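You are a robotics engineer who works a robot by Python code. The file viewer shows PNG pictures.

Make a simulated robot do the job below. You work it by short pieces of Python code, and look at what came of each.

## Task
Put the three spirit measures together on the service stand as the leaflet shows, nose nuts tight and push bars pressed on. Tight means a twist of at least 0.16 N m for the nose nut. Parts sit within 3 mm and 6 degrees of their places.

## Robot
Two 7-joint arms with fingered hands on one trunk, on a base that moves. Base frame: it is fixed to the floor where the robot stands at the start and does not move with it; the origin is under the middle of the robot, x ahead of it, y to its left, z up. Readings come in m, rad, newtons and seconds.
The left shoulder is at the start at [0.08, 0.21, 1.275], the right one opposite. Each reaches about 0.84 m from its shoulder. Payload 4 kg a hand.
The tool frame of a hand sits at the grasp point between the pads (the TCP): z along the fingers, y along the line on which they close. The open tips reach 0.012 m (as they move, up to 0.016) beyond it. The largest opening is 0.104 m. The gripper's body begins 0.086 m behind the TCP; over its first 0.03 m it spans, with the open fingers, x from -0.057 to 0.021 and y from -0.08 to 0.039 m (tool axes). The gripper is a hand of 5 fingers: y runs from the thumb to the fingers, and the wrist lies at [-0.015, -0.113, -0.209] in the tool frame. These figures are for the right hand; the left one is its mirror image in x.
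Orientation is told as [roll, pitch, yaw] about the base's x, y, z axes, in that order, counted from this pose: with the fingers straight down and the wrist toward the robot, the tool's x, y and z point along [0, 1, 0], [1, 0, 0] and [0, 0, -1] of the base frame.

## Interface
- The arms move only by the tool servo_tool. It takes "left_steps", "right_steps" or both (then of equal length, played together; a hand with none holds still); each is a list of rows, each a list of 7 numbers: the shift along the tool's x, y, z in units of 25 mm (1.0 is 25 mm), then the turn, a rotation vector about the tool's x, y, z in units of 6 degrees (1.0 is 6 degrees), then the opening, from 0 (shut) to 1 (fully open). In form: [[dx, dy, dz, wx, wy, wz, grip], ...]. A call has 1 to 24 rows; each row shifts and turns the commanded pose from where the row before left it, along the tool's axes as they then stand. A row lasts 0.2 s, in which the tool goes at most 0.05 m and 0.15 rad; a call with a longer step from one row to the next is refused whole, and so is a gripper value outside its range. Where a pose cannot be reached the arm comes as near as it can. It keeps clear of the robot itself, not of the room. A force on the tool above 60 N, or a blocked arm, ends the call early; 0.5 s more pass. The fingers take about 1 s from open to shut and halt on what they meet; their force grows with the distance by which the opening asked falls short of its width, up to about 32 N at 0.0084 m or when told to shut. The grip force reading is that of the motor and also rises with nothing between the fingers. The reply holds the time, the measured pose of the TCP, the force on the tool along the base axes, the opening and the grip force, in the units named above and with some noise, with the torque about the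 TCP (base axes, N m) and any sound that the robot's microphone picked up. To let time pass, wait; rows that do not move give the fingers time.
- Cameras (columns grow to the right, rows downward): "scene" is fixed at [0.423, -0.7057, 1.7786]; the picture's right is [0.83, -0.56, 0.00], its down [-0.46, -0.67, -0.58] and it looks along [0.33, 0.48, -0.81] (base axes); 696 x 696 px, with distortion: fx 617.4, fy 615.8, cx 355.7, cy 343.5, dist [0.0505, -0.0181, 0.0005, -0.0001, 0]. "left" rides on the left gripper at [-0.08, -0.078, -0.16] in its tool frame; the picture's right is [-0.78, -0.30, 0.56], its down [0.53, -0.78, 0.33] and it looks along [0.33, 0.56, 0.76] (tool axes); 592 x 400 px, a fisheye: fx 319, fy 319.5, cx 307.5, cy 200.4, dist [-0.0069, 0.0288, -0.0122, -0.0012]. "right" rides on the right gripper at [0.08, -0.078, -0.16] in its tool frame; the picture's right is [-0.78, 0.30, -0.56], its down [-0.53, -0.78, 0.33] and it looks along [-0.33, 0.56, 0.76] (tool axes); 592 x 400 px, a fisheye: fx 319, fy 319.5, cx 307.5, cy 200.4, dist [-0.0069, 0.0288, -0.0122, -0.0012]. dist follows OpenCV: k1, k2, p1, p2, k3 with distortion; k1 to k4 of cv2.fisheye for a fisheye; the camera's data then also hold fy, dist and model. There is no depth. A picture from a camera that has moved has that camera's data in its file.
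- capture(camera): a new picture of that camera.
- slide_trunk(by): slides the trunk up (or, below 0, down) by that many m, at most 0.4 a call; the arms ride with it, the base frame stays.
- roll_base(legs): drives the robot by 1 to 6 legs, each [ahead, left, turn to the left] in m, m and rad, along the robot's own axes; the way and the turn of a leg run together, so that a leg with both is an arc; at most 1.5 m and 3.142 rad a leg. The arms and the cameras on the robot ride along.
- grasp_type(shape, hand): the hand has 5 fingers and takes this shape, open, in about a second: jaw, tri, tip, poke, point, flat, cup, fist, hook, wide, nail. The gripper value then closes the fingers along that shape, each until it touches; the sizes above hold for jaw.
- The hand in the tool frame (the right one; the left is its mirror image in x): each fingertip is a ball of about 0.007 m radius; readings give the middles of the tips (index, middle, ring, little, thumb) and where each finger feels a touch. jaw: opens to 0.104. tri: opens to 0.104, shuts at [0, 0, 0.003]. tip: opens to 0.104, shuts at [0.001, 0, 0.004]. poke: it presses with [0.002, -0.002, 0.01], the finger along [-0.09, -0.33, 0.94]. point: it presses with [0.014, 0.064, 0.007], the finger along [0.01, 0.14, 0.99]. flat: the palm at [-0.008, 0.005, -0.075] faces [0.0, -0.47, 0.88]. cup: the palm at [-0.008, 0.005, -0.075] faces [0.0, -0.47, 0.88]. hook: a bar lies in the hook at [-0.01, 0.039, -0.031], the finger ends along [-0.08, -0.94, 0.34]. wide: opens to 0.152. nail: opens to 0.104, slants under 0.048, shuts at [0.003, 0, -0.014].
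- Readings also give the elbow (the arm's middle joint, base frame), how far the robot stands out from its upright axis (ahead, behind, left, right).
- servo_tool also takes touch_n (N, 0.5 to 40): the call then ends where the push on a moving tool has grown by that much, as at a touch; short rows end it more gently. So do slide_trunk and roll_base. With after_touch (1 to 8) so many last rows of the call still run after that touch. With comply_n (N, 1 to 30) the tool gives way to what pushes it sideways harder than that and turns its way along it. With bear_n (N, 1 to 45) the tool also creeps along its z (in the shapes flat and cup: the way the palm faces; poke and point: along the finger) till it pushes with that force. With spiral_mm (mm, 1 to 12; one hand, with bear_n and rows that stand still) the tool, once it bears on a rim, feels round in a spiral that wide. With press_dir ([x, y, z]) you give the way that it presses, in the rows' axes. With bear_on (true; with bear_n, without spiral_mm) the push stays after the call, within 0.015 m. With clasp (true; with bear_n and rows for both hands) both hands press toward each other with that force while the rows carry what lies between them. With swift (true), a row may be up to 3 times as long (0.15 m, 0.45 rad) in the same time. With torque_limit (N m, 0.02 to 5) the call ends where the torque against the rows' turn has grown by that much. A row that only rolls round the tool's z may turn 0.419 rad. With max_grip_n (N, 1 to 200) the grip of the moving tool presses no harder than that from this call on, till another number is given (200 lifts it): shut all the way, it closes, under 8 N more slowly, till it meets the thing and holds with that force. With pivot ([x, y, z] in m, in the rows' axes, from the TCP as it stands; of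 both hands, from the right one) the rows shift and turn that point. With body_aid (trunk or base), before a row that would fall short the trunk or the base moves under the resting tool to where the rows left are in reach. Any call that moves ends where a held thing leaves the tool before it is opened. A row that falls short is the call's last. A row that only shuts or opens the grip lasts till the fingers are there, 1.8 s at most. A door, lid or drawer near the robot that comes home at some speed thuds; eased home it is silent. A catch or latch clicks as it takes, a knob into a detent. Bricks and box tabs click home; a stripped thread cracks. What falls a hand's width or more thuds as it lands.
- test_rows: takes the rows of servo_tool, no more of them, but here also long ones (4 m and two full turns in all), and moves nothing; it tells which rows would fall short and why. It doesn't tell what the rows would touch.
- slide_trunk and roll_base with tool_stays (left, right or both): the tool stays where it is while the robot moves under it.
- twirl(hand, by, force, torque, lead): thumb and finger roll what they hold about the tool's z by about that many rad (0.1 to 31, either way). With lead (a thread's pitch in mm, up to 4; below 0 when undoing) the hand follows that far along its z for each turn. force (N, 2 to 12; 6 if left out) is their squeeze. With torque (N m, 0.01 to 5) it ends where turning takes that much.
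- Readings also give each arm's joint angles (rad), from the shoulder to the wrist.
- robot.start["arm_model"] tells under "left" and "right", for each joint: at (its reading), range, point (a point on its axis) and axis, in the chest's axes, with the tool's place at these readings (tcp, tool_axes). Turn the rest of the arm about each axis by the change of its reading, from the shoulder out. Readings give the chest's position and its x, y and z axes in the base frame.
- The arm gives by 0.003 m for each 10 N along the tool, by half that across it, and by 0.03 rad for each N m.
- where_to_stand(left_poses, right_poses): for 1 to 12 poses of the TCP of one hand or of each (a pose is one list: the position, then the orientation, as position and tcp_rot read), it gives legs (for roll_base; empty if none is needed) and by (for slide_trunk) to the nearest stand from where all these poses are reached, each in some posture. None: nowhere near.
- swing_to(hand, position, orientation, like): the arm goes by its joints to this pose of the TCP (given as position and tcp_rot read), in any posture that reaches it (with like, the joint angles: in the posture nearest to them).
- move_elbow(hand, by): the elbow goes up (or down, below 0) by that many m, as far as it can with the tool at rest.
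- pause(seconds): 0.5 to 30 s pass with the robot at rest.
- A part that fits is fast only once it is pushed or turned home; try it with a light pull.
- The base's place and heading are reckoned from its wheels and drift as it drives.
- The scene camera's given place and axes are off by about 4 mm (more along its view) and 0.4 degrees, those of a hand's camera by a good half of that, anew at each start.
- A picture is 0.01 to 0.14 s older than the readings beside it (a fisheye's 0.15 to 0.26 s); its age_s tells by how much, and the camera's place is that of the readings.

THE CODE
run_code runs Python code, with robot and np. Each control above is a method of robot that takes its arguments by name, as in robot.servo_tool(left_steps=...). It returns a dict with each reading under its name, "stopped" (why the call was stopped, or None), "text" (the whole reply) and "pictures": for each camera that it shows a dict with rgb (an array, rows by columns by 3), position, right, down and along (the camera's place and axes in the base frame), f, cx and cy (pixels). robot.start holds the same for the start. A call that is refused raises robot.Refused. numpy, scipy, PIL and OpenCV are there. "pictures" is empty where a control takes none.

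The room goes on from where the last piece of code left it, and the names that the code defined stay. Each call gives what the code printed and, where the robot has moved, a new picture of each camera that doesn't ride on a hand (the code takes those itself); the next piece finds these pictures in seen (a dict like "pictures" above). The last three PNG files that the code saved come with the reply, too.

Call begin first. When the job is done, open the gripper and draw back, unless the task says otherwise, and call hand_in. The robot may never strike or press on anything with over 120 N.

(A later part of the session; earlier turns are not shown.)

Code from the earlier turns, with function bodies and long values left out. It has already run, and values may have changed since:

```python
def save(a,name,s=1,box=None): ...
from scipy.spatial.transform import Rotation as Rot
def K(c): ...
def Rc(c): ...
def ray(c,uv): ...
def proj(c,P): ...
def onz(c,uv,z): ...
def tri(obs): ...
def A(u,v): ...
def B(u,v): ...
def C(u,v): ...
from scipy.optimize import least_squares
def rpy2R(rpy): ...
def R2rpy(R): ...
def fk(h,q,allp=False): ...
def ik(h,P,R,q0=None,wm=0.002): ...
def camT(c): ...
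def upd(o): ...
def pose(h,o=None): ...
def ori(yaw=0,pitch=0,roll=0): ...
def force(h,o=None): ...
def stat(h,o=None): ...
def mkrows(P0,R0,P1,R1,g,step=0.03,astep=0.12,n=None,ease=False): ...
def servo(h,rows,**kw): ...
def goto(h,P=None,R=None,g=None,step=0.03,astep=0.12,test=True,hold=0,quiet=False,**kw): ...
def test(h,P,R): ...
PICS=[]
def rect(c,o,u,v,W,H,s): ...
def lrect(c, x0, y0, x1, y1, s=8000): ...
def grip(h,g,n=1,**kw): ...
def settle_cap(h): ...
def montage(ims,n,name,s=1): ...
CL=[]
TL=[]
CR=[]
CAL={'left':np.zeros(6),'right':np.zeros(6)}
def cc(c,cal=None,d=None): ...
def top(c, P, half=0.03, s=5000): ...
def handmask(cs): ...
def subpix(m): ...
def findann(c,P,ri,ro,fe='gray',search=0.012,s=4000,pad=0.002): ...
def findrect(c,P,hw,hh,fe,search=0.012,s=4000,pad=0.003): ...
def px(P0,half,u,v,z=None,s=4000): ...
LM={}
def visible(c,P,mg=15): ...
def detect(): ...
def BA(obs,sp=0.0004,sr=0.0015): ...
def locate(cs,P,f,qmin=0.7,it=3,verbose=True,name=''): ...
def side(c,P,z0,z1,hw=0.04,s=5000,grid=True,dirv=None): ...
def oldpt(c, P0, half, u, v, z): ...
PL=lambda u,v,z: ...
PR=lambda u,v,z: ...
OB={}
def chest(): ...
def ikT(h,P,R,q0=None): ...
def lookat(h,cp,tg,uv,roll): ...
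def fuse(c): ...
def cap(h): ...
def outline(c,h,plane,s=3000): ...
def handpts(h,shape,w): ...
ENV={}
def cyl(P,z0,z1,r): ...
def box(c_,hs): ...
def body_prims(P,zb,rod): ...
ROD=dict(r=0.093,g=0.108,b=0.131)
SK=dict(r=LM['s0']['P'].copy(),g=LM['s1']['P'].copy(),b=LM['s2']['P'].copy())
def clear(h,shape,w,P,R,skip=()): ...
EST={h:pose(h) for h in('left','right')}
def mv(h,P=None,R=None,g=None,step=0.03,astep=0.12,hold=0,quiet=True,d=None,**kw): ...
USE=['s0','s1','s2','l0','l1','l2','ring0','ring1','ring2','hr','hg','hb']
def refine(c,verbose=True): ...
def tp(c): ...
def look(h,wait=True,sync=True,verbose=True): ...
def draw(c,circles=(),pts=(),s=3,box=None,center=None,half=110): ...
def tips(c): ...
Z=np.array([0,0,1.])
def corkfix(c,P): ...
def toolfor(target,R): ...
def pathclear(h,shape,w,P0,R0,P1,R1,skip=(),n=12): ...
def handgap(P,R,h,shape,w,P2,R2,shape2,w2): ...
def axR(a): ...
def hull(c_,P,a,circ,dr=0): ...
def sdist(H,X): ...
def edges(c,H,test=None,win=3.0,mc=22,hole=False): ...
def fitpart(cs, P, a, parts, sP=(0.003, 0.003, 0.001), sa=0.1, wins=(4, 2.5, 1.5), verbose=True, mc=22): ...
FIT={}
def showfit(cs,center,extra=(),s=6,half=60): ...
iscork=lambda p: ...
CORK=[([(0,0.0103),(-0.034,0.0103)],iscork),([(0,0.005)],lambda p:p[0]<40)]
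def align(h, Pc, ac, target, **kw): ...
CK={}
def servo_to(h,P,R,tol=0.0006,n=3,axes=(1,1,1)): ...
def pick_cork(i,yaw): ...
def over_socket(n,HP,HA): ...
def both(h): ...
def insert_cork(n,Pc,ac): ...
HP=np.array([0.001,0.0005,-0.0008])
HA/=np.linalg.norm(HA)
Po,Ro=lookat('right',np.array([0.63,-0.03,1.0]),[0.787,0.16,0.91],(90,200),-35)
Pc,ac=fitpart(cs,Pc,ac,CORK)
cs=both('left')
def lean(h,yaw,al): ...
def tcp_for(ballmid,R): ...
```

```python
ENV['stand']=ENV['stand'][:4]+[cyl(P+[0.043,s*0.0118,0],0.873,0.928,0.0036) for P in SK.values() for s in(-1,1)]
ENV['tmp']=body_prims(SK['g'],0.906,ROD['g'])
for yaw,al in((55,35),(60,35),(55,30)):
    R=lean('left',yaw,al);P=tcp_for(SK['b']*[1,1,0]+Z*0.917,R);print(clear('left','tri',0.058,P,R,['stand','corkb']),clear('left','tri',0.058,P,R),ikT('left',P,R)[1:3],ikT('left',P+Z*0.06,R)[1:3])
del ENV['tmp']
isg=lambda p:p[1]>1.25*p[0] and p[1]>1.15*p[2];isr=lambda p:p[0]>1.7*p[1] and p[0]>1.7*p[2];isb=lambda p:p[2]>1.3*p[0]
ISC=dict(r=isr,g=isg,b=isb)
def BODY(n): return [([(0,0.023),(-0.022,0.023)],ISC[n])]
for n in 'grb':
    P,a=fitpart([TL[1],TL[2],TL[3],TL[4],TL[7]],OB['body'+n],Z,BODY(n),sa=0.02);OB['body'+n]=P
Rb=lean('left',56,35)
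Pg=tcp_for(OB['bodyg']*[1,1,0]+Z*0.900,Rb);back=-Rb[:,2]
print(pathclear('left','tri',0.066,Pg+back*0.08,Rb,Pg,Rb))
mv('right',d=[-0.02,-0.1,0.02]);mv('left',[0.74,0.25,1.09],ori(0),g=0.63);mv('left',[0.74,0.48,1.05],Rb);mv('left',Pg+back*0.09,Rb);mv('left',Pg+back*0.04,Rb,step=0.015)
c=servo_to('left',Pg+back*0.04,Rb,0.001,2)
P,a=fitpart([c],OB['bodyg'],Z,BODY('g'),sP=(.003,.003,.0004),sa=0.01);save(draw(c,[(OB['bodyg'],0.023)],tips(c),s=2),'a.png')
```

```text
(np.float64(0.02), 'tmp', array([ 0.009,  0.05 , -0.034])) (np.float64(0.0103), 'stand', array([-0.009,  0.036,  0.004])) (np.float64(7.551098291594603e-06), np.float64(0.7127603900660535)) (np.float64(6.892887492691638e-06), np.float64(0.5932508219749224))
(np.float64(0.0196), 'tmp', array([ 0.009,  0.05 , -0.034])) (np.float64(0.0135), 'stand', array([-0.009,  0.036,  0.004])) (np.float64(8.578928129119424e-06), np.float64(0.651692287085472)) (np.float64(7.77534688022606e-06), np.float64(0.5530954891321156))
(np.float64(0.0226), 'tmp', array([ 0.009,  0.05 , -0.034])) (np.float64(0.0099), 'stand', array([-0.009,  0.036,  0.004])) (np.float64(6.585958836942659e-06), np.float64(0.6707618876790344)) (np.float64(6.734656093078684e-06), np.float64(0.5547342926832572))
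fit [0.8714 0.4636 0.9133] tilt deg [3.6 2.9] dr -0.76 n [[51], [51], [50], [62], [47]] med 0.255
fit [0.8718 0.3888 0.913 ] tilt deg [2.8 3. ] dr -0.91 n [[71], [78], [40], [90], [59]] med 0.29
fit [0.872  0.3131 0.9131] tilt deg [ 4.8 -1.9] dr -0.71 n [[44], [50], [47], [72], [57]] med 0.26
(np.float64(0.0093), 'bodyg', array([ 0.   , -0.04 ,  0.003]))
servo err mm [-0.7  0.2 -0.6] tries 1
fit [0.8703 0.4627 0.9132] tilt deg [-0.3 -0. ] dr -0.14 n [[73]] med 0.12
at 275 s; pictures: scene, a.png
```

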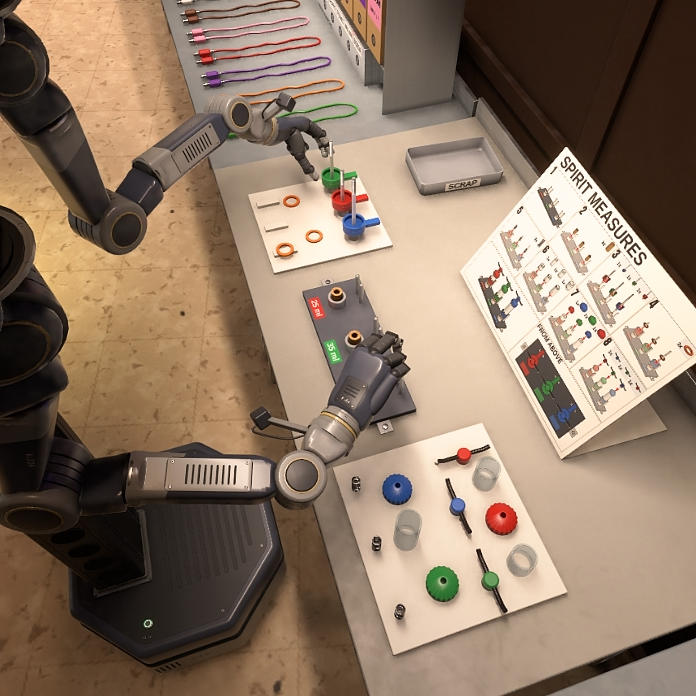

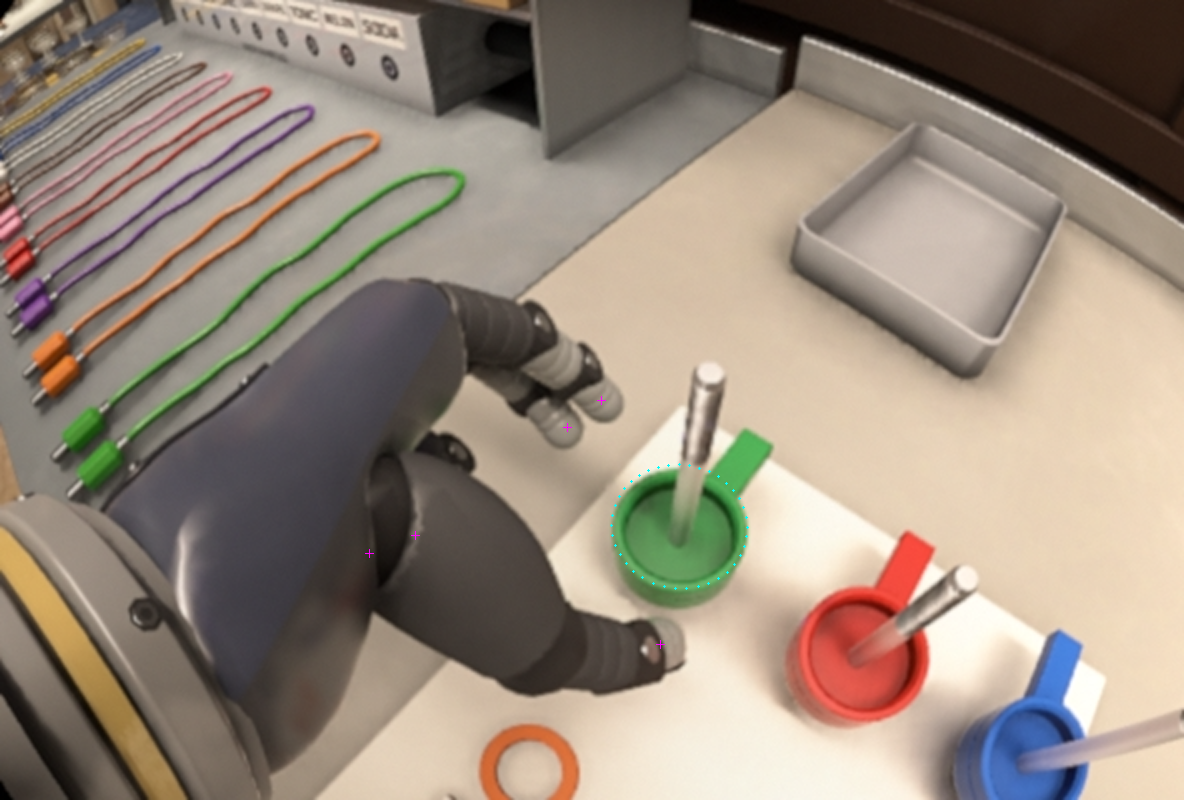

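```python
def fitdims(cs,x0,sx,model,wins=(3,2,1.5),mc=22):
    x0=np.array(x0,float);x=x0.copy();cs_=[cc(c) for c in cs]
    for win in wins:
        X=[[edges(c,hull(c_,P,Z,ci),te,win,mc) for P,ci,te in model(x)] for c,c_ in zip(cs,cs_)]
        def f(x):
            m=model(x);return np.concatenate([sdist(hull(c_,P,Z,ci),xx)/0.4 for c_,Xc in zip(cs_,X) for (P,ci,te),xx in zip(m,Xc) if len(xx)]+[(x-x0)/sx])
        x=least_squares(f,x,loss='cauchy',x_scale=1e-3).x
    FIT['X']=X;FIT['H']=[[hull(c_,P,Z,ci) for P,ci,_ in model(x)] for c_ in cs_];print(x,np.median(abs(f(x)))*0.4);return x
cg=c
for n in 'grb':
    P=OB['body'+n];cs=[TL[1],TL[2],TL[3],TL[4],TL[6],TL[7],cg]
    x=fitdims(cs,[P[0],P[1],0.911,0.890,0.0226,0.889+ROD[n],0.0035],0.003,lambda x:[(np.array([x[0],x[1],0]),[(x[2],x[4]),(x[3],x[4])],ISC[n]),(np.array([x[0],x[1],0]),[(x[5],x[6]),(x[5]-0.035,x[6])],None)])
    OB['body'+n]=x[:3].copy()
    if n=='g':montage(showfit(cs,x[:3]+Z*0.03,s=3,half=70),4,'a.png')
```

```text
[0.8708 0.4631 0.9118 0.8928 0.0227 0.9957 0.0036] 0.2685555969992837
[0.871  0.3881 0.9122 0.8929 0.0225 0.983  0.0024] 0.34224345208434226
[0.8712 0.3133 0.9122 0.8926 0.0225 1.0183 0.0039] 0.1814368247595256
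at 275 s; pictures: a.png
```

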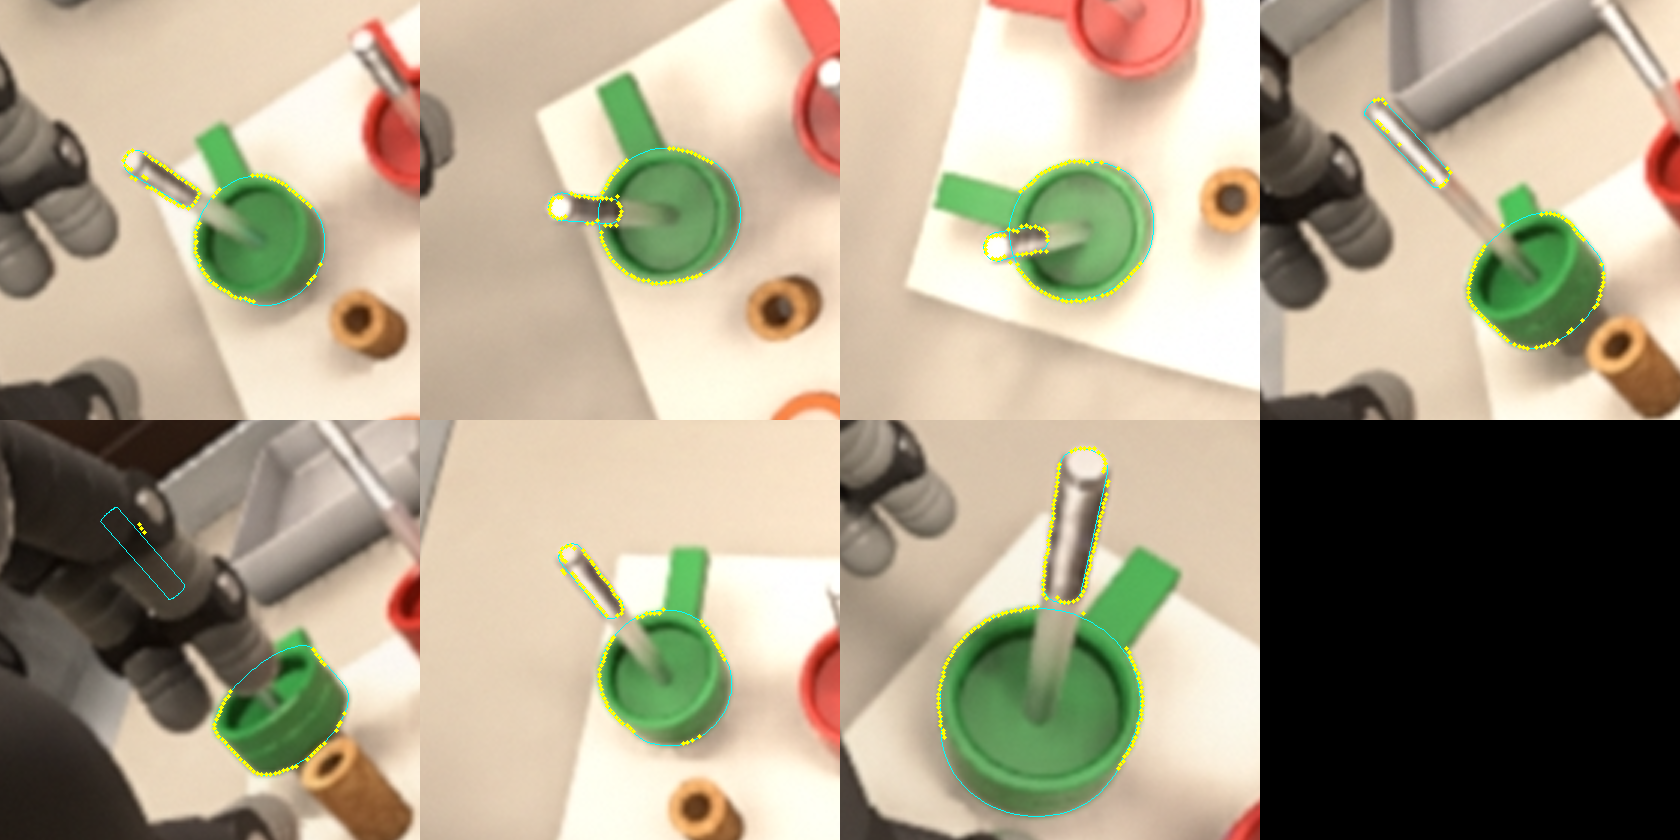

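```python
RT_=dict(r=0.0687,g=0.0837,b=0.1063)
def BODY(n): return [([(0,0.0225),(-0.0195,0.0225)],ISC[n]),([(RT_[n],0.0037),(RT_[n]-0.035,0.0037)],None)]
def grab_body(n):
    Pg=tcp_for(OB['body'+n]*[1,1,0]+Z*0.9022,Rb)-Rb[:,1]*0.0005
    o=mv('left',Pg,Rb,g=0.57,step=0.008,touch_n=4);assert not o['stopped']
    c=servo_to('left',Pg,Rb,0.0008,3);ims=[draw(c,[(OB['body'+n],0.0225)],tips(c),s=3,center=OB['body'+n]+Z*0.02,half=120)]
    o=grip('left',0.0,1,max_grip_n=14);upd(robot.pause(seconds=1));stat('left')
    c=look('left');Pc,ac=fitpart([c],OB['body'+n],Z,BODY(n),sP=(.003,.003,.0005));ims+=showfit([c],Pc+Z*0.02,s=3,half=120);montage(ims,2,'a.png')
    Pt,Rt=tp(c);return Rt.T@(Pc-Pt),Rt.T@ac
HP,HA=grab_body('g')
```

```text
servo err mm [ 0.4 -0.9 -0.7] tries 2
left t 281.9 P [0.868  0.4647 0.9056] rpy [-34.7  -0.3  55.9] F [-0.   0.8  0.5] T [0.02 0.03 0.04] w 0.0388 gf 13.9 stopped: None
    left_mean force: [0.23, -0.27, 0.32] | left_touch: [[-0.0078, 0.0213, 0.0041], [0.0079, 0.0221, 0.0034], -, -, [0.0002, -0.0231, 0.003]] | right_mean force: [-0.11, 0.06, 0.15]
no landmarks
seen pose [0.8685 0.4647 0.9055] [-34.77  -0.32  55.9 ] seen-cmd [ 0.1  0.  -0.2]
fit [0.8692 0.4626 0.9138] tilt deg [-0.3  0.1] dr 0.09 n [[77, 87]] med 0.205
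at 282 s; pictures: scene, a.png
```

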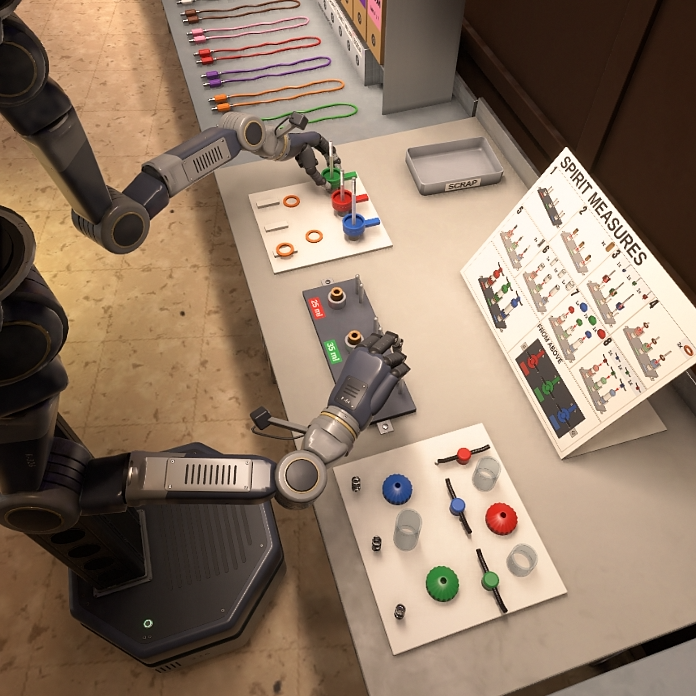

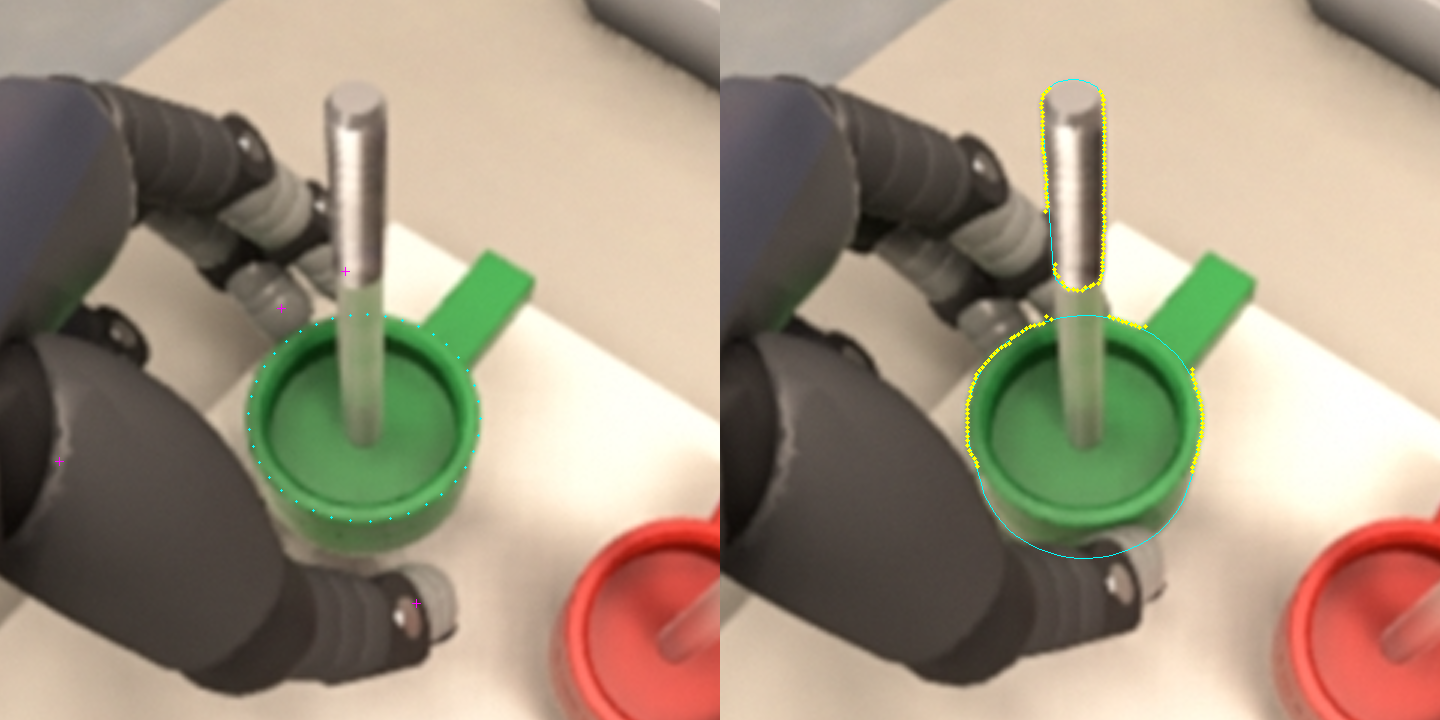

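```python
def carry_body(n,HP,HA):
    o=mv('left',d=Z*0.03,step=0.005,touch_n=6);assert not o['stopped']
    mv('left',d=Z*0.05,step=0.015);mv('left',d=[-0.10,0,0.0],step=0.02)
    R=axR(Rb@HA).T@Rb;T=CK[n]*[1,1,0]+Z*(0.9055+0.02+0.035)
    mv('left',T+[-0.015,0,0.03]-R@HP,R,step=0.025);mv('left',T-R@HP,R,step=0.012)
    return T
def observe_from(cp,tg,roll=-35,uv=(90,200),h='right',shape='tri'):
    Po,Ro=lookat(h,np.array(cp),tg,uv,roll);o_='left' if h=='right' else 'right'
    pc=pathclear(h,shape,0.02,*EST[h],Po,Ro);g=handgap(Po,Ro,h,shape,0.02,*EST[o_],'tri',0.05);k=ikT(h,Po,Ro)[1:3];print('obs',Po,pc,g,k)
    return Po,Ro,pc[0],g
mv('right',[0.80,-0.2,1.02])
T=carry_body('g',HP,HA);del ENV['bodyg']
Po,Ro,pc,g=observe_from([0.66,-0.16,0.965],[0.787,0.05,0.93],-45)
c=look('left');save(c['rgb'],'a.png',2);stat('left')
```

```text
obs [ 0.8346 -0.0808  1.0011] (np.float64(0.0161), 'glassb', array([-0.015, -0.113, -0.209])) 0.10898681688591509 (np.float64(1.0188309032737764e-05), np.float64(0.5504999267709427))
lm ['ring2'] d [ 0.1  0.1  0.1  0.1 -0.  -0.1] res 0.04
seen pose [0.7871 0.0509 0.9534] [-34.26  -0.28  56.08] seen-cmd [0.8 0.9 1.1]
left t 294.3 P [0.7873 0.05   0.9537] rpy [-34.3  -0.3  56.1] F [-0.2 -0.4 -0.5] T [-0.01  0.02  0.01] w 0.0382 gf 13.7 stopped: None
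    left_mean force: [-0.14, -0.23, -1.05] | left_touch: [[-0.0083, 0.0215, 0.0035], [0.0081, 0.021, 0.0044], -, -, [0.0012, -0.0241, 0.0032]] | right_mean force: [-0.04, 0.4, -0.07]
at 294 s; pictures: scene, a.png
```

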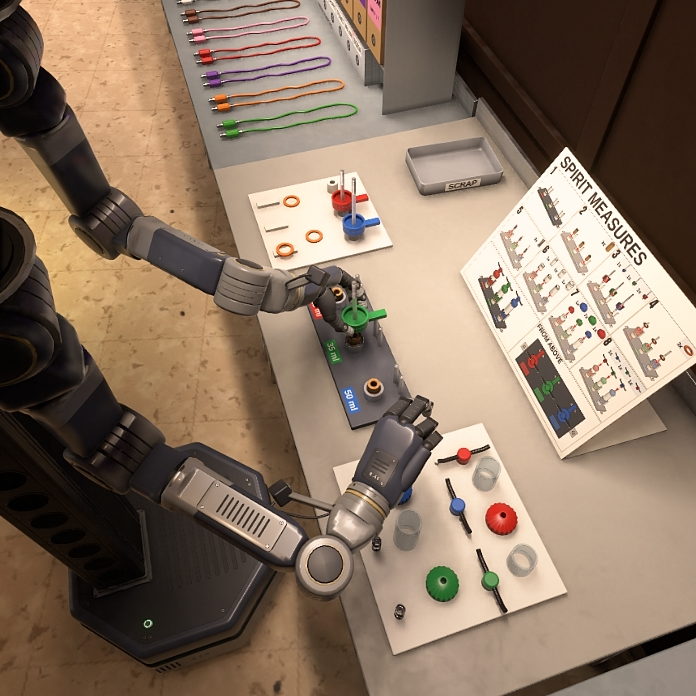

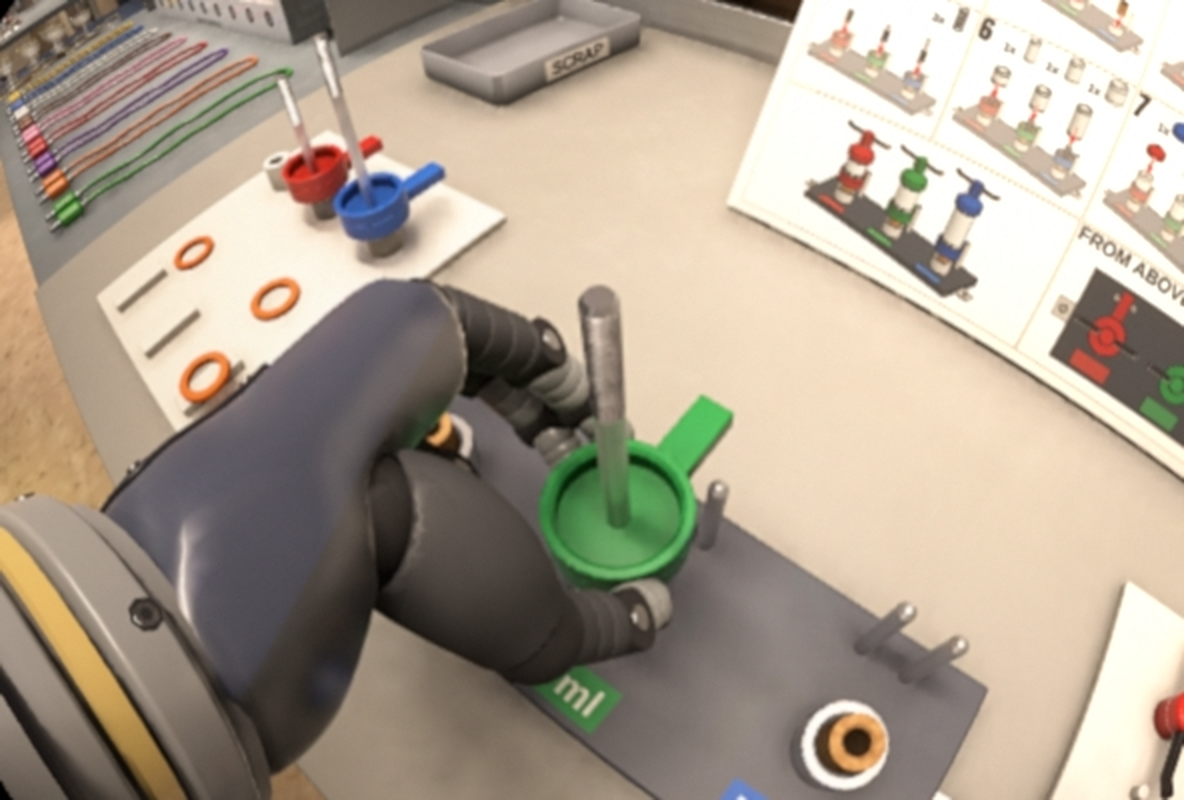

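```python
for n in 'rgb':
    LM['ck'+n]=dict(P=CK[n].copy(),f=lambda c,P:findann(c,P,0.0,0.005,'dark',0.003,pad=0.003),q=0.88)
USE+=['ckr','ckb']
for cp in([0.63,-0.10,0.945],[0.64,-0.07,0.945],[0.68,-0.12,0.95],[0.63,-0.12,0.93]):
    for roll in(-60,-45,-30):
        print(cp,roll);observe_from(cp,[0.787,0.05,0.925],roll,(100,200))
```

```text
[0.63, -0.1, 0.945] -60
obs [ 0.8073 -0.0514  1.0105] (np.float64(0.0504), 'spring0', array([-0.015, -0.103, -0.196])) 0.07270839896642967 (np.float64(1.96223182991826e-05), np.float64(0.3348651111150205))
[0.63, -0.1, 0.945] -45
obs [ 0.8179 -0.0658  0.9853] (np.float64(0.0313), 'spring0', array([-0.015, -0.093, -0.183])) 0.08461732488283526 (np.float64(1.9372723425445897e-05), np.float64(0.479338288379072))
[0.63, -0.1, 0.945] -30
obs [ 0.8233 -0.0753  0.9563] (np.float64(0.0075), 'stand', array([-0.   , -0.017,  0.003])) 0.09115720201832654 (np.float64(1.9552770487908245e-05), np.float64(0.5783061376210772))
[0.64, -0.07, 0.945] -60
obs [ 0.8212 -0.0348  1.0084] (np.float64(0.0503), 'table', array([ 0.085, -0.087, -0.172])) 0.06257950599028025 (np.float64(2.6095488107917166e-05), np.float64(0.2571509616123011))
[0.64, -0.07, 0.945] -45
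obs [ 0.8304 -0.0503  0.9832] (np.float64(0.0265), 'stand', array([-0.   , -0.03 , -0.015])) 0.08020970997261934 (np.float64(2.9627101043337413e-05), np.float64(0.38341530786929745))
[0.64, -0.07, 0.945] -30
obs [ 0.8347 -0.0604  0.9543] (np.float64(0.0005), 'stand', array([-0.   , -0.021, -0.003])) 0.08712990227236532 (np.float64(3.54848680057005e-05), np.float64(0.4619426569042453))
[0.68, -0.12, 0.95] -60
obs [ 0.8412 -0.0279  1.0103] (np.float64(0.0326), 'spring0', array([-0.015, -0.113, -0.209])) 0.07935685559141539 (np.float64(1.3605183735396517e-05), np.float64(0.4811658099837133))
[0.68, -0.12, 0.95] -45
obs [ 0.8545 -0.04    0.9851] (np.float64(0.0121), 'spring0', array([-0.015, -0.113, -0.209])) 0.09154682013321248 (np.float64(1.117499132458804e-05), np.float64(0.5839771738395363))
[0.68, -0.12, 0.95] -30
obs [ 0.8616 -0.0487  0.9563] (np.float64(-0.0081), 'spring0', array([-0.015, -0.113, -0.209])) 0.09689415256441297 (np.float64(9.479614115312228e-06), np.float64(0.6273581222826154))
[0.63, -0.12, 0.93] -60
obs [ 0.8005 -0.0641  1.0067] (np.float64(0.0328), 'spring0', array([-0.015, -0.096, -0.187])) 0.07857629779983301 (np.float64(1.841464803485432e-05), np.float64(0.3065557204004201))
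[0.63, -0.12, 0.93] -45
obs [ 0.8132 -0.0765  0.9814] (np.float64(0.0127), 'spring0', array([-0.015, -0.086, -0.174])) 0.0887587577764757 (np.float64(1.335515517560402e-05), np.float64(0.5283623486104303))
[0.63, -0.12, 0.93] -30
obs [ 0.8205 -0.0842  0.9523] (np.float64(-0.0068), 'spring0', array([-0.015, -0.077, -0.162])) 0.09638429978943754 (np.float64(9.491503834741029e-06), np.float64(0.5950087320377573))
at 294 s; pictures: none, as the robot has not moved
```

```python
Po,Ro,pc,g=observe_from([0.63,-0.10,0.945],[0.787,0.05,0.925],-48,(100,200));mv('right',Po+Z*0.03,Ro);mv('right',Po,Ro,step=0.015);look('right')
def lugyaw(c,Pc,n):
    # direction of the lug from its top face outline
    P=Pc-Z*0.002;im=top(c,P+[0.036,0,0],0.02,8000).astype(float);m=ISC[n](np.moveaxis(im,-1,0))
    ys=[];N=im.shape[0]//2
    for v in range(N-80,N+50,10):
        x=np.nonzero(m[v])[0]
        if len(x):ys.append((0.036-(v-N)/8000,-(x.min()-N)/8000,-(x.max()-N)/8000))
    return np.array(ys),im.astype(np.uint8)
cs=both('left');Pt,Rt=tp(cs[0]);Pc,ac=fitpart(cs,Pt+Rt@HP,Rt@HA,BODY('g'))
montage(showfit(cs,Pc+Z*0.01,s=3,half=130),2,'a.png')
montage([side(cs[1],Pc,0.88,0.98,0.05,8000),top(cs[0],Pc+[0.02,0,-0.003],0.05,8000)[:800,:800]],2,'b.png')
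```

```text
obs [ 0.8162 -0.0633  0.9907] (np.float64(0.0351), 'spring0', array([-0.015, -0.096, -0.187])) 0.08281820142762537 (np.float64(1.9352545828817505e-05), np.float64(0.4507480810301234))
no landmarks
seen pose [ 0.8165 -0.0622  0.9924] [-42.22 -66.75  72.51] seen-cmd [0.4 1.2 1.7]
fit [0.7877 0.0484 0.9609] tilt deg [-1.7  0.4] dr 0.13 n [[91, 102], [52, 81]] med 0.255
Traceback (most recent call last):
  File "code45", line 13, in <module>
    montage([side(cs[1],Pc,0.88,0.98,0.05,8000),top(cs[0],Pc+[0.02,0,-0.003],0.05,8000)[:800,:800]],2,'b.png')
    ~~~~~~~^^^^^^^^^^^^^^^^^^^^^^^^^^^^^^^^^^^^^^^^^^^^^^^^^^^^^^^^^^^^^^^^^^^^^^^^^^^^^^^^^^^^^^^^^^^^^^^^^^^
  File "code11", line 7, in montage
    save(np.vstack([np.hstack(ims[i:i+n]) for i in range(0,len(ims),n)]),name,s)
                    ~~~~~~~~~^^^^^^^^^^^^
ValueError: all the input array dimensions except for the concatenation axis must match exactly, but along dimension 0, the array at index 0 has size 799 and the array at index 1 has size 800
at 298 s; pictures: scene, a.png
```

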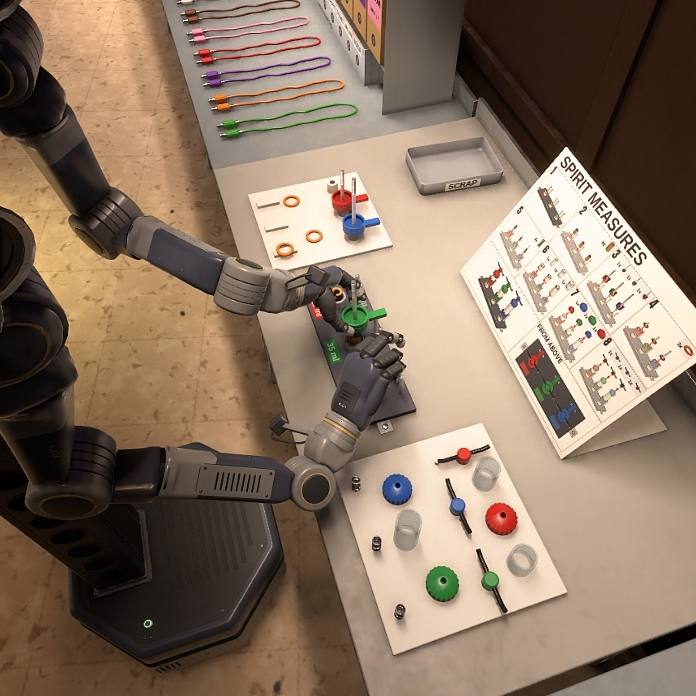

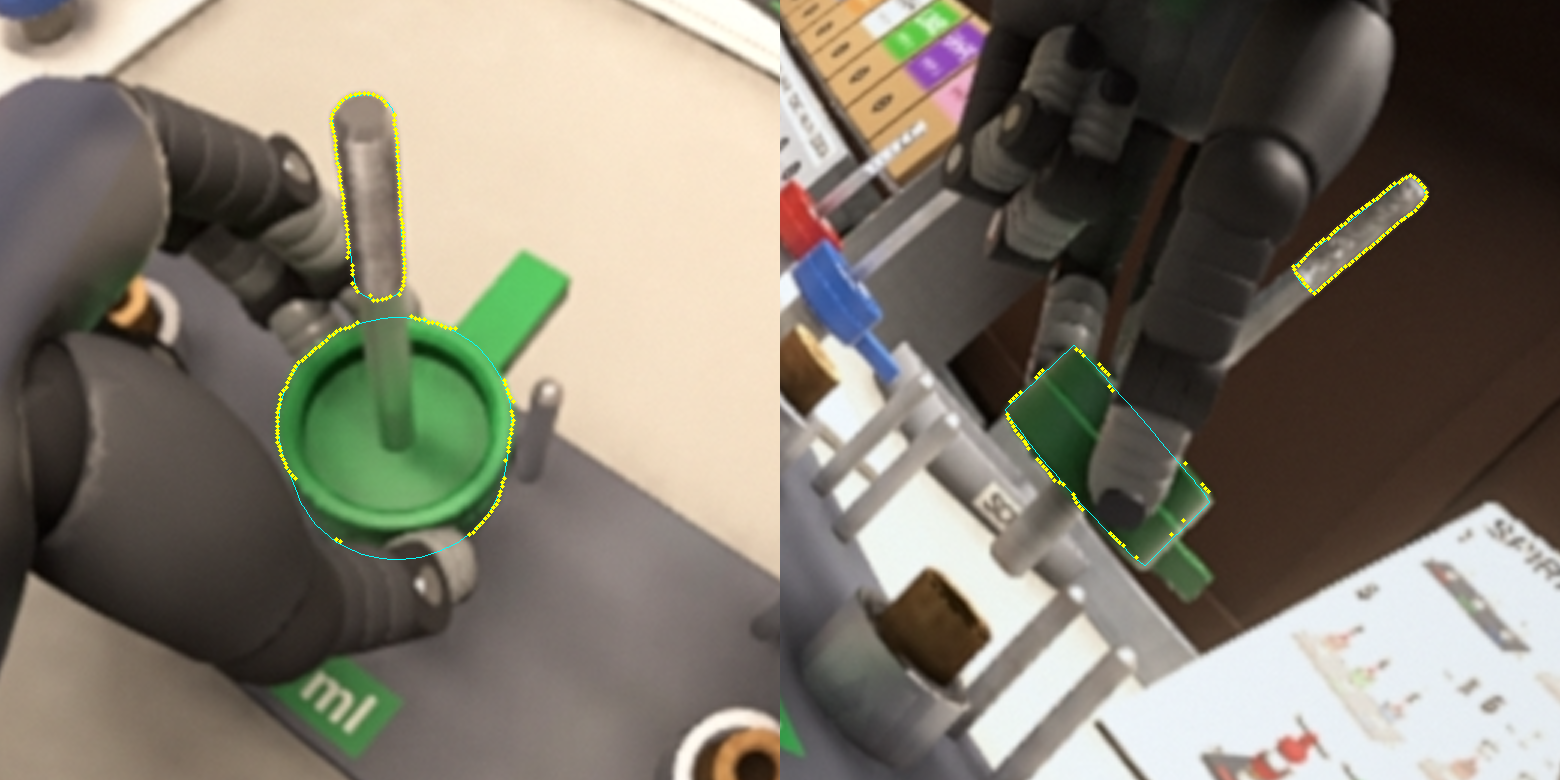

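```python
def montage(ims,n,name,s=1):
    H=max(i.shape[0] for i in ims);W=max(i.shape[1] for i in ims)
    ims=[np.pad(i,((0,H-i.shape[0]),(0,W-i.shape[1]),(0,0))) for i in ims]
    while len(ims)%n: ims.append(np.zeros_like(ims[0]))
    save(np.vstack([np.hstack(ims[i:i+n]) for i in range(0,len(ims),n)]),name,s)
montage([side(cs[1],CK['g'],0.88,0.98,0.05,8000),top(cs[0],Pc+[0.02,0,-0.006],0.05,8000)],2,'b.png')
print(cs[0].get('d'),cs[1].get('d'))
for dz in(0.004,0.008): print(lugyaw(cs[0],Pc-Z*dz,'g')[0].T*1000)
```

```text
[ 0.0001 -0.0002  0.0004  0.0002  0.     -0.    ] None
Traceback (most recent call last):
  File "code46", line 9, in <module>
    for dz in(0.004,0.008): print(lugyaw(cs[0],Pc-Z*dz,'g')[0].T*1000)
                                  ~~~~~~^^^^^^^^^^^^^^^^^^^
  File "code45", line 5, in lugyaw
    P=Pc-Z*0.002;im=top(c,P+[0.036,0,0],0.02,8000).astype(float);m=ISC[n](np.moveaxis(im,-1,0))
                                                                   ~~~~~~^^^^^^^^^^^^^^^^^^^^^^
  File "code40", line 7, in <lambda>
    isg=lambda p:p[1]>1.25*p[0] and p[1]>1.15*p[2];isr=lambda p:p[0]>1.7*p[1] and p[0]>1.7*p[2];isb=lambda p:p[2]>1.3*p[0]
                 ^^^^^^^^^^^^^^^^^^^^^^^^^^^^^^^^^
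ValueError: The truth value of an array with more than one element is ambiguous. Use a.any() or a.all()
at 298 s; pictures: b.png
```

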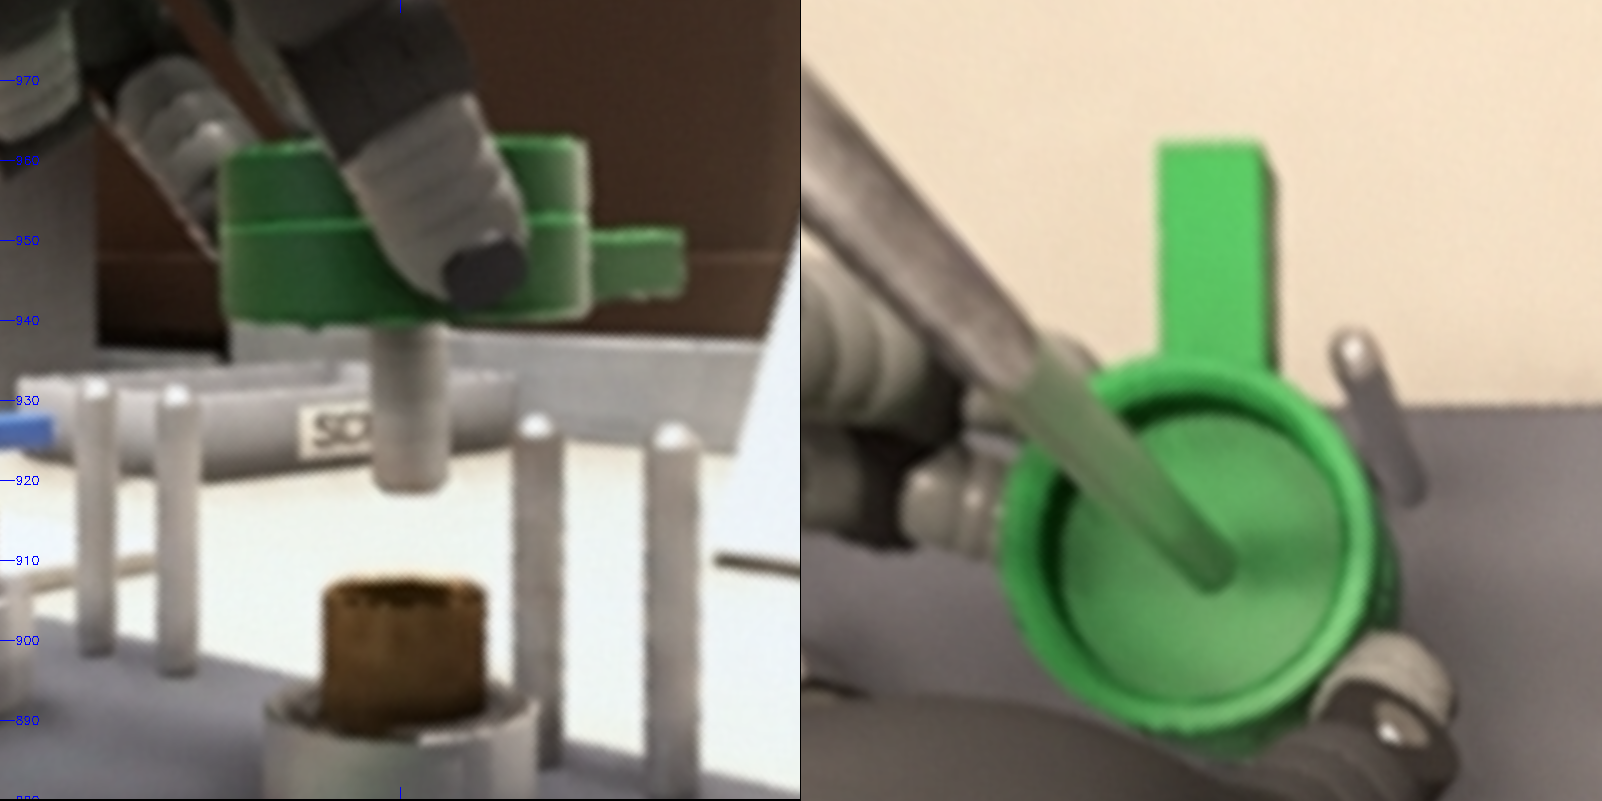

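```python
isg=lambda p:(p[1]>1.25*p[0])&(p[1]>1.15*p[2]);isr=lambda p:(p[0]>1.7*p[1])&(p[0]>1.7*p[2]);isb=lambda p:p[2]>1.3*p[0]
ISC=dict(r=isr,g=isg,b=isb)
PIN={}
for n in 'rgb':
    for s in(1,-1):
        P=SK[n]+[0.043,s*0.0118,0];cs_=[c for c in CL+CR+cs[1:] if visible(c,P*[1,1,0]+Z*0.9,25)]
        x=fitdims(cs_,[P[0],P[1],0.925,0.0033],[.002,.002,.002,.0005],lambda x:[(np.array([x[0],x[1],0]),[(x[2]+0.002,x[3]*.6),(x[2],x[3]),(0.874,x[3])],None)],wins=(2.5,1.5))
        PIN[n,s]=x
def statics():
    S=[(CK[n],[(0,0.0103),(-0.0125,0.0103)],iscork) for n in 'rgb' if n not in DONE]
    S+=[(SK[n],[(0,0.0168),(-0.019,0.0168)],None) for n in 'rgb']
    return S
DONE=set()
def refine_e(c,S=None,verbose=True):
    S=[s for s in (S or statics()) if visible(c,s[0],20)];d=c.get('d',np.zeros(6)).copy();d0=d.copy();cal=CAL[c['hand']]
    for win in(3,1.5):
        X=[edges(c,hull(cc(c,cal,d),P,Z,ci),te,win) for P,ci,te in S]
        f=lambda d:np.concatenate([sdist(hull(cc(c,cal,d),P,Z,ci),xx)/0.7 for (P,ci,te),xx in zip(S,X) if len(xx)]+[(d-d0)/np.r_[[0.0004]*3,[0.0006]*3]])
        d=least_squares(f,d,loss='cauchy',x_scale=1e-3).x
    c['d']=d
    if verbose:print('edge d',(d*1000).round(1),[len(x) for x in X])
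def BODY(n,shank=False): return [([(0,0.0225),(-0.0197,0.0225)],ISC[n]),([(RT_[n],0.0037),(RT_[n]-0.035,0.0037)],None)]+([([(-0.021,0.0047),(-0.042,0.0047)],None)] if shank else [])
def measure_body(n,Pc,ac):
    cs=both('left');refine_e(cs[1],verbose=False);Pc,ac=fitpart(cs,Pc,ac,BODY(n,True));return Pc,ac,cs
T=CK['g']*[1,1,0]+Z*(0.9055+0.042+0.004)
Pc,ac,cs=measure_body('g',Pc,ac)
for k in range(4):
    align('left',Pc,ac,T,step=0.003,astep=0.04)
    Pc,ac,cs=measure_body('g',T,Z);e=(Pc-ac*0.042-T)[:2];print('err',e*1000,cs[0].get('d'),cs[1]['d'])
    if np.linalg.norm(e)<0.0005:break
montage([side(cs[1],CK['g'],0.88,0.96,0.04,9000),top(cs[0],Pc+[0.02,0,-0.0105],0.04,9000)],2,'b.png')
```

```text
[0.8297 0.1641 0.9233 0.0038] 0.2699420247287787
[0.8299 0.1409 0.919  0.004 ] 0.3047139562086237
[0.8304 0.0596 0.9219 0.0039] 0.21147835236005819
[0.8304 0.0362 0.9217 0.0039] 0.22052884101844336
[ 0.8309 -0.0454  0.922   0.0039] 0.28856779481435546
[ 0.8302 -0.0681  0.9204  0.0039] 0.3521628958138092
fit [0.7878 0.0484 0.961 ] tilt deg [-2.   0.9] dr 0.13 n [[85, 95, 10], [54, 80, 52]] med 0.295
fit [0.7876 0.0475 0.9498] tilt deg [0.1 0.3] dr 0.18 n [[89, 95, 8], [48, 80, 53]] med 0.26
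err [ 0.4863 -0.5062] [-0.0006  0.0004 -0.0003 -0.0001  0.0001  0.0004] [-0.0001 -0.     -0.0005  0.0034 -0.     -0.0001]
fit [0.7867 0.0475 0.9522] tilt deg [ 0.  -0.3] dr 0.15 n [[89, 96, 8], [56, 82, 61]] med 0.245
err [-0.3102 -0.1007] [-0.0005 -0.0006  0.0004  0.      0.0001  0.0005] [-0.0001 -0.     -0.0005  0.0036 -0.     -0.0001]
at 301 s; pictures: scene, b.png
```

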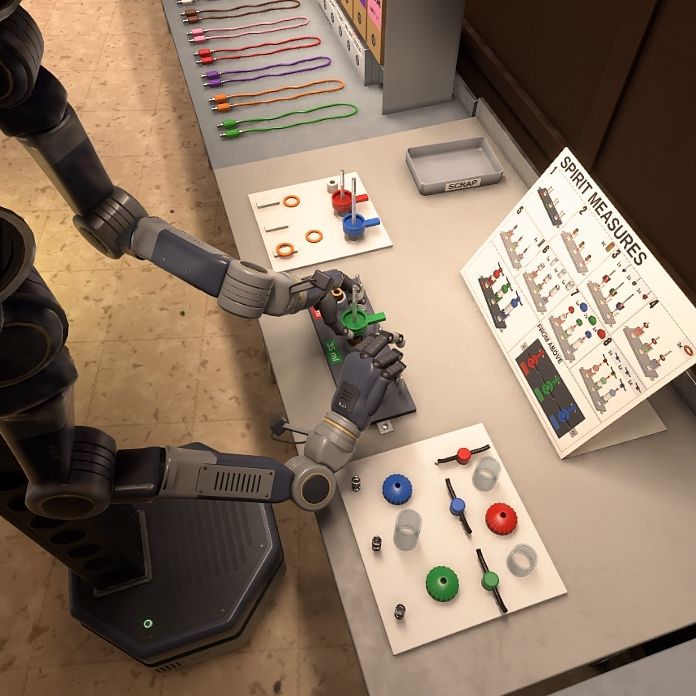

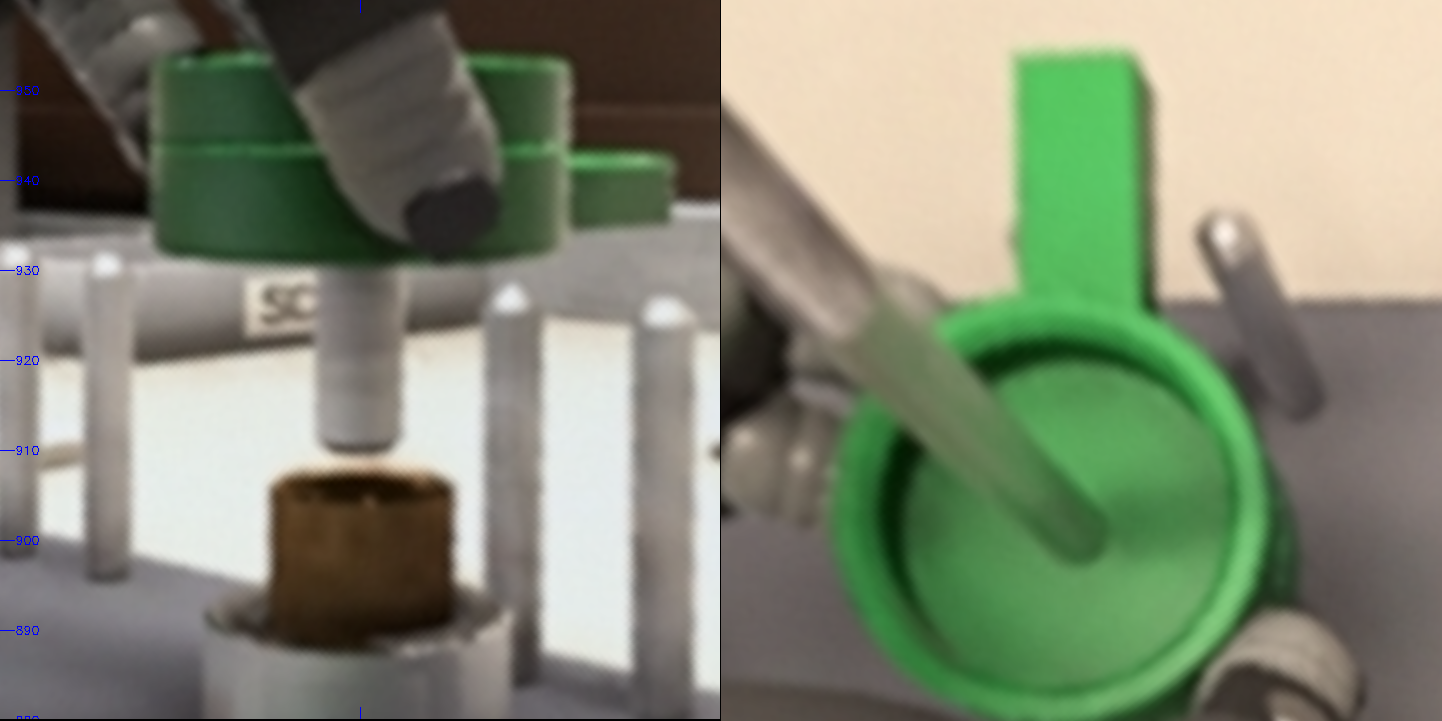

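```python
o=mv('left',d=np.r_[-e,-0.012],step=0.002,touch_n=3,quiet=False)
Pt,Rt=EST['left'];cs=both('left');refine_e(cs[1]);Pc,ac=fitpart(cs,[T[0],T[1],Pc[2]+(EST['left'][0][2]-tp(PICS[-4])[0][2])],Z,BODY('g'))
montage([side(cs[1],CK['g'],0.88,0.96,0.04,9000),top(cs[0],Pc+[0.02,0,-0.0105],0.04,9000)],2,'b.png')
```

```text
left t 302.5 P [0.7865 0.0492 0.9339] rpy [-31.9  -0.2  56.1] F [ 0.7  0.6 -0.4] T [-0.02  0.03 -0.01] w 0.0384 gf 14.1 stopped: None
    left_touch: [[-0.0084, 0.0214, 0.0041], [0.0073, 0.0203, 0.0037], -, -, [-0.001, -0.0249, 0.0026]] | left joints allow a turn about the tool's z of: [1.047, -3.491]
    meas-cmd [ 0.5 -0.8  0.7] 0.05
edge d [ 0.2 -0.  -0.7  4.3 -0.   0.2] [40, 40, 47, 34, 60]
fit [0.787  0.048  0.9401] tilt deg [-0.3 -0.5] dr 0.14 n [[103, 97], [74, 81]] med 0.35
at 303 s; pictures: scene, b.png
```

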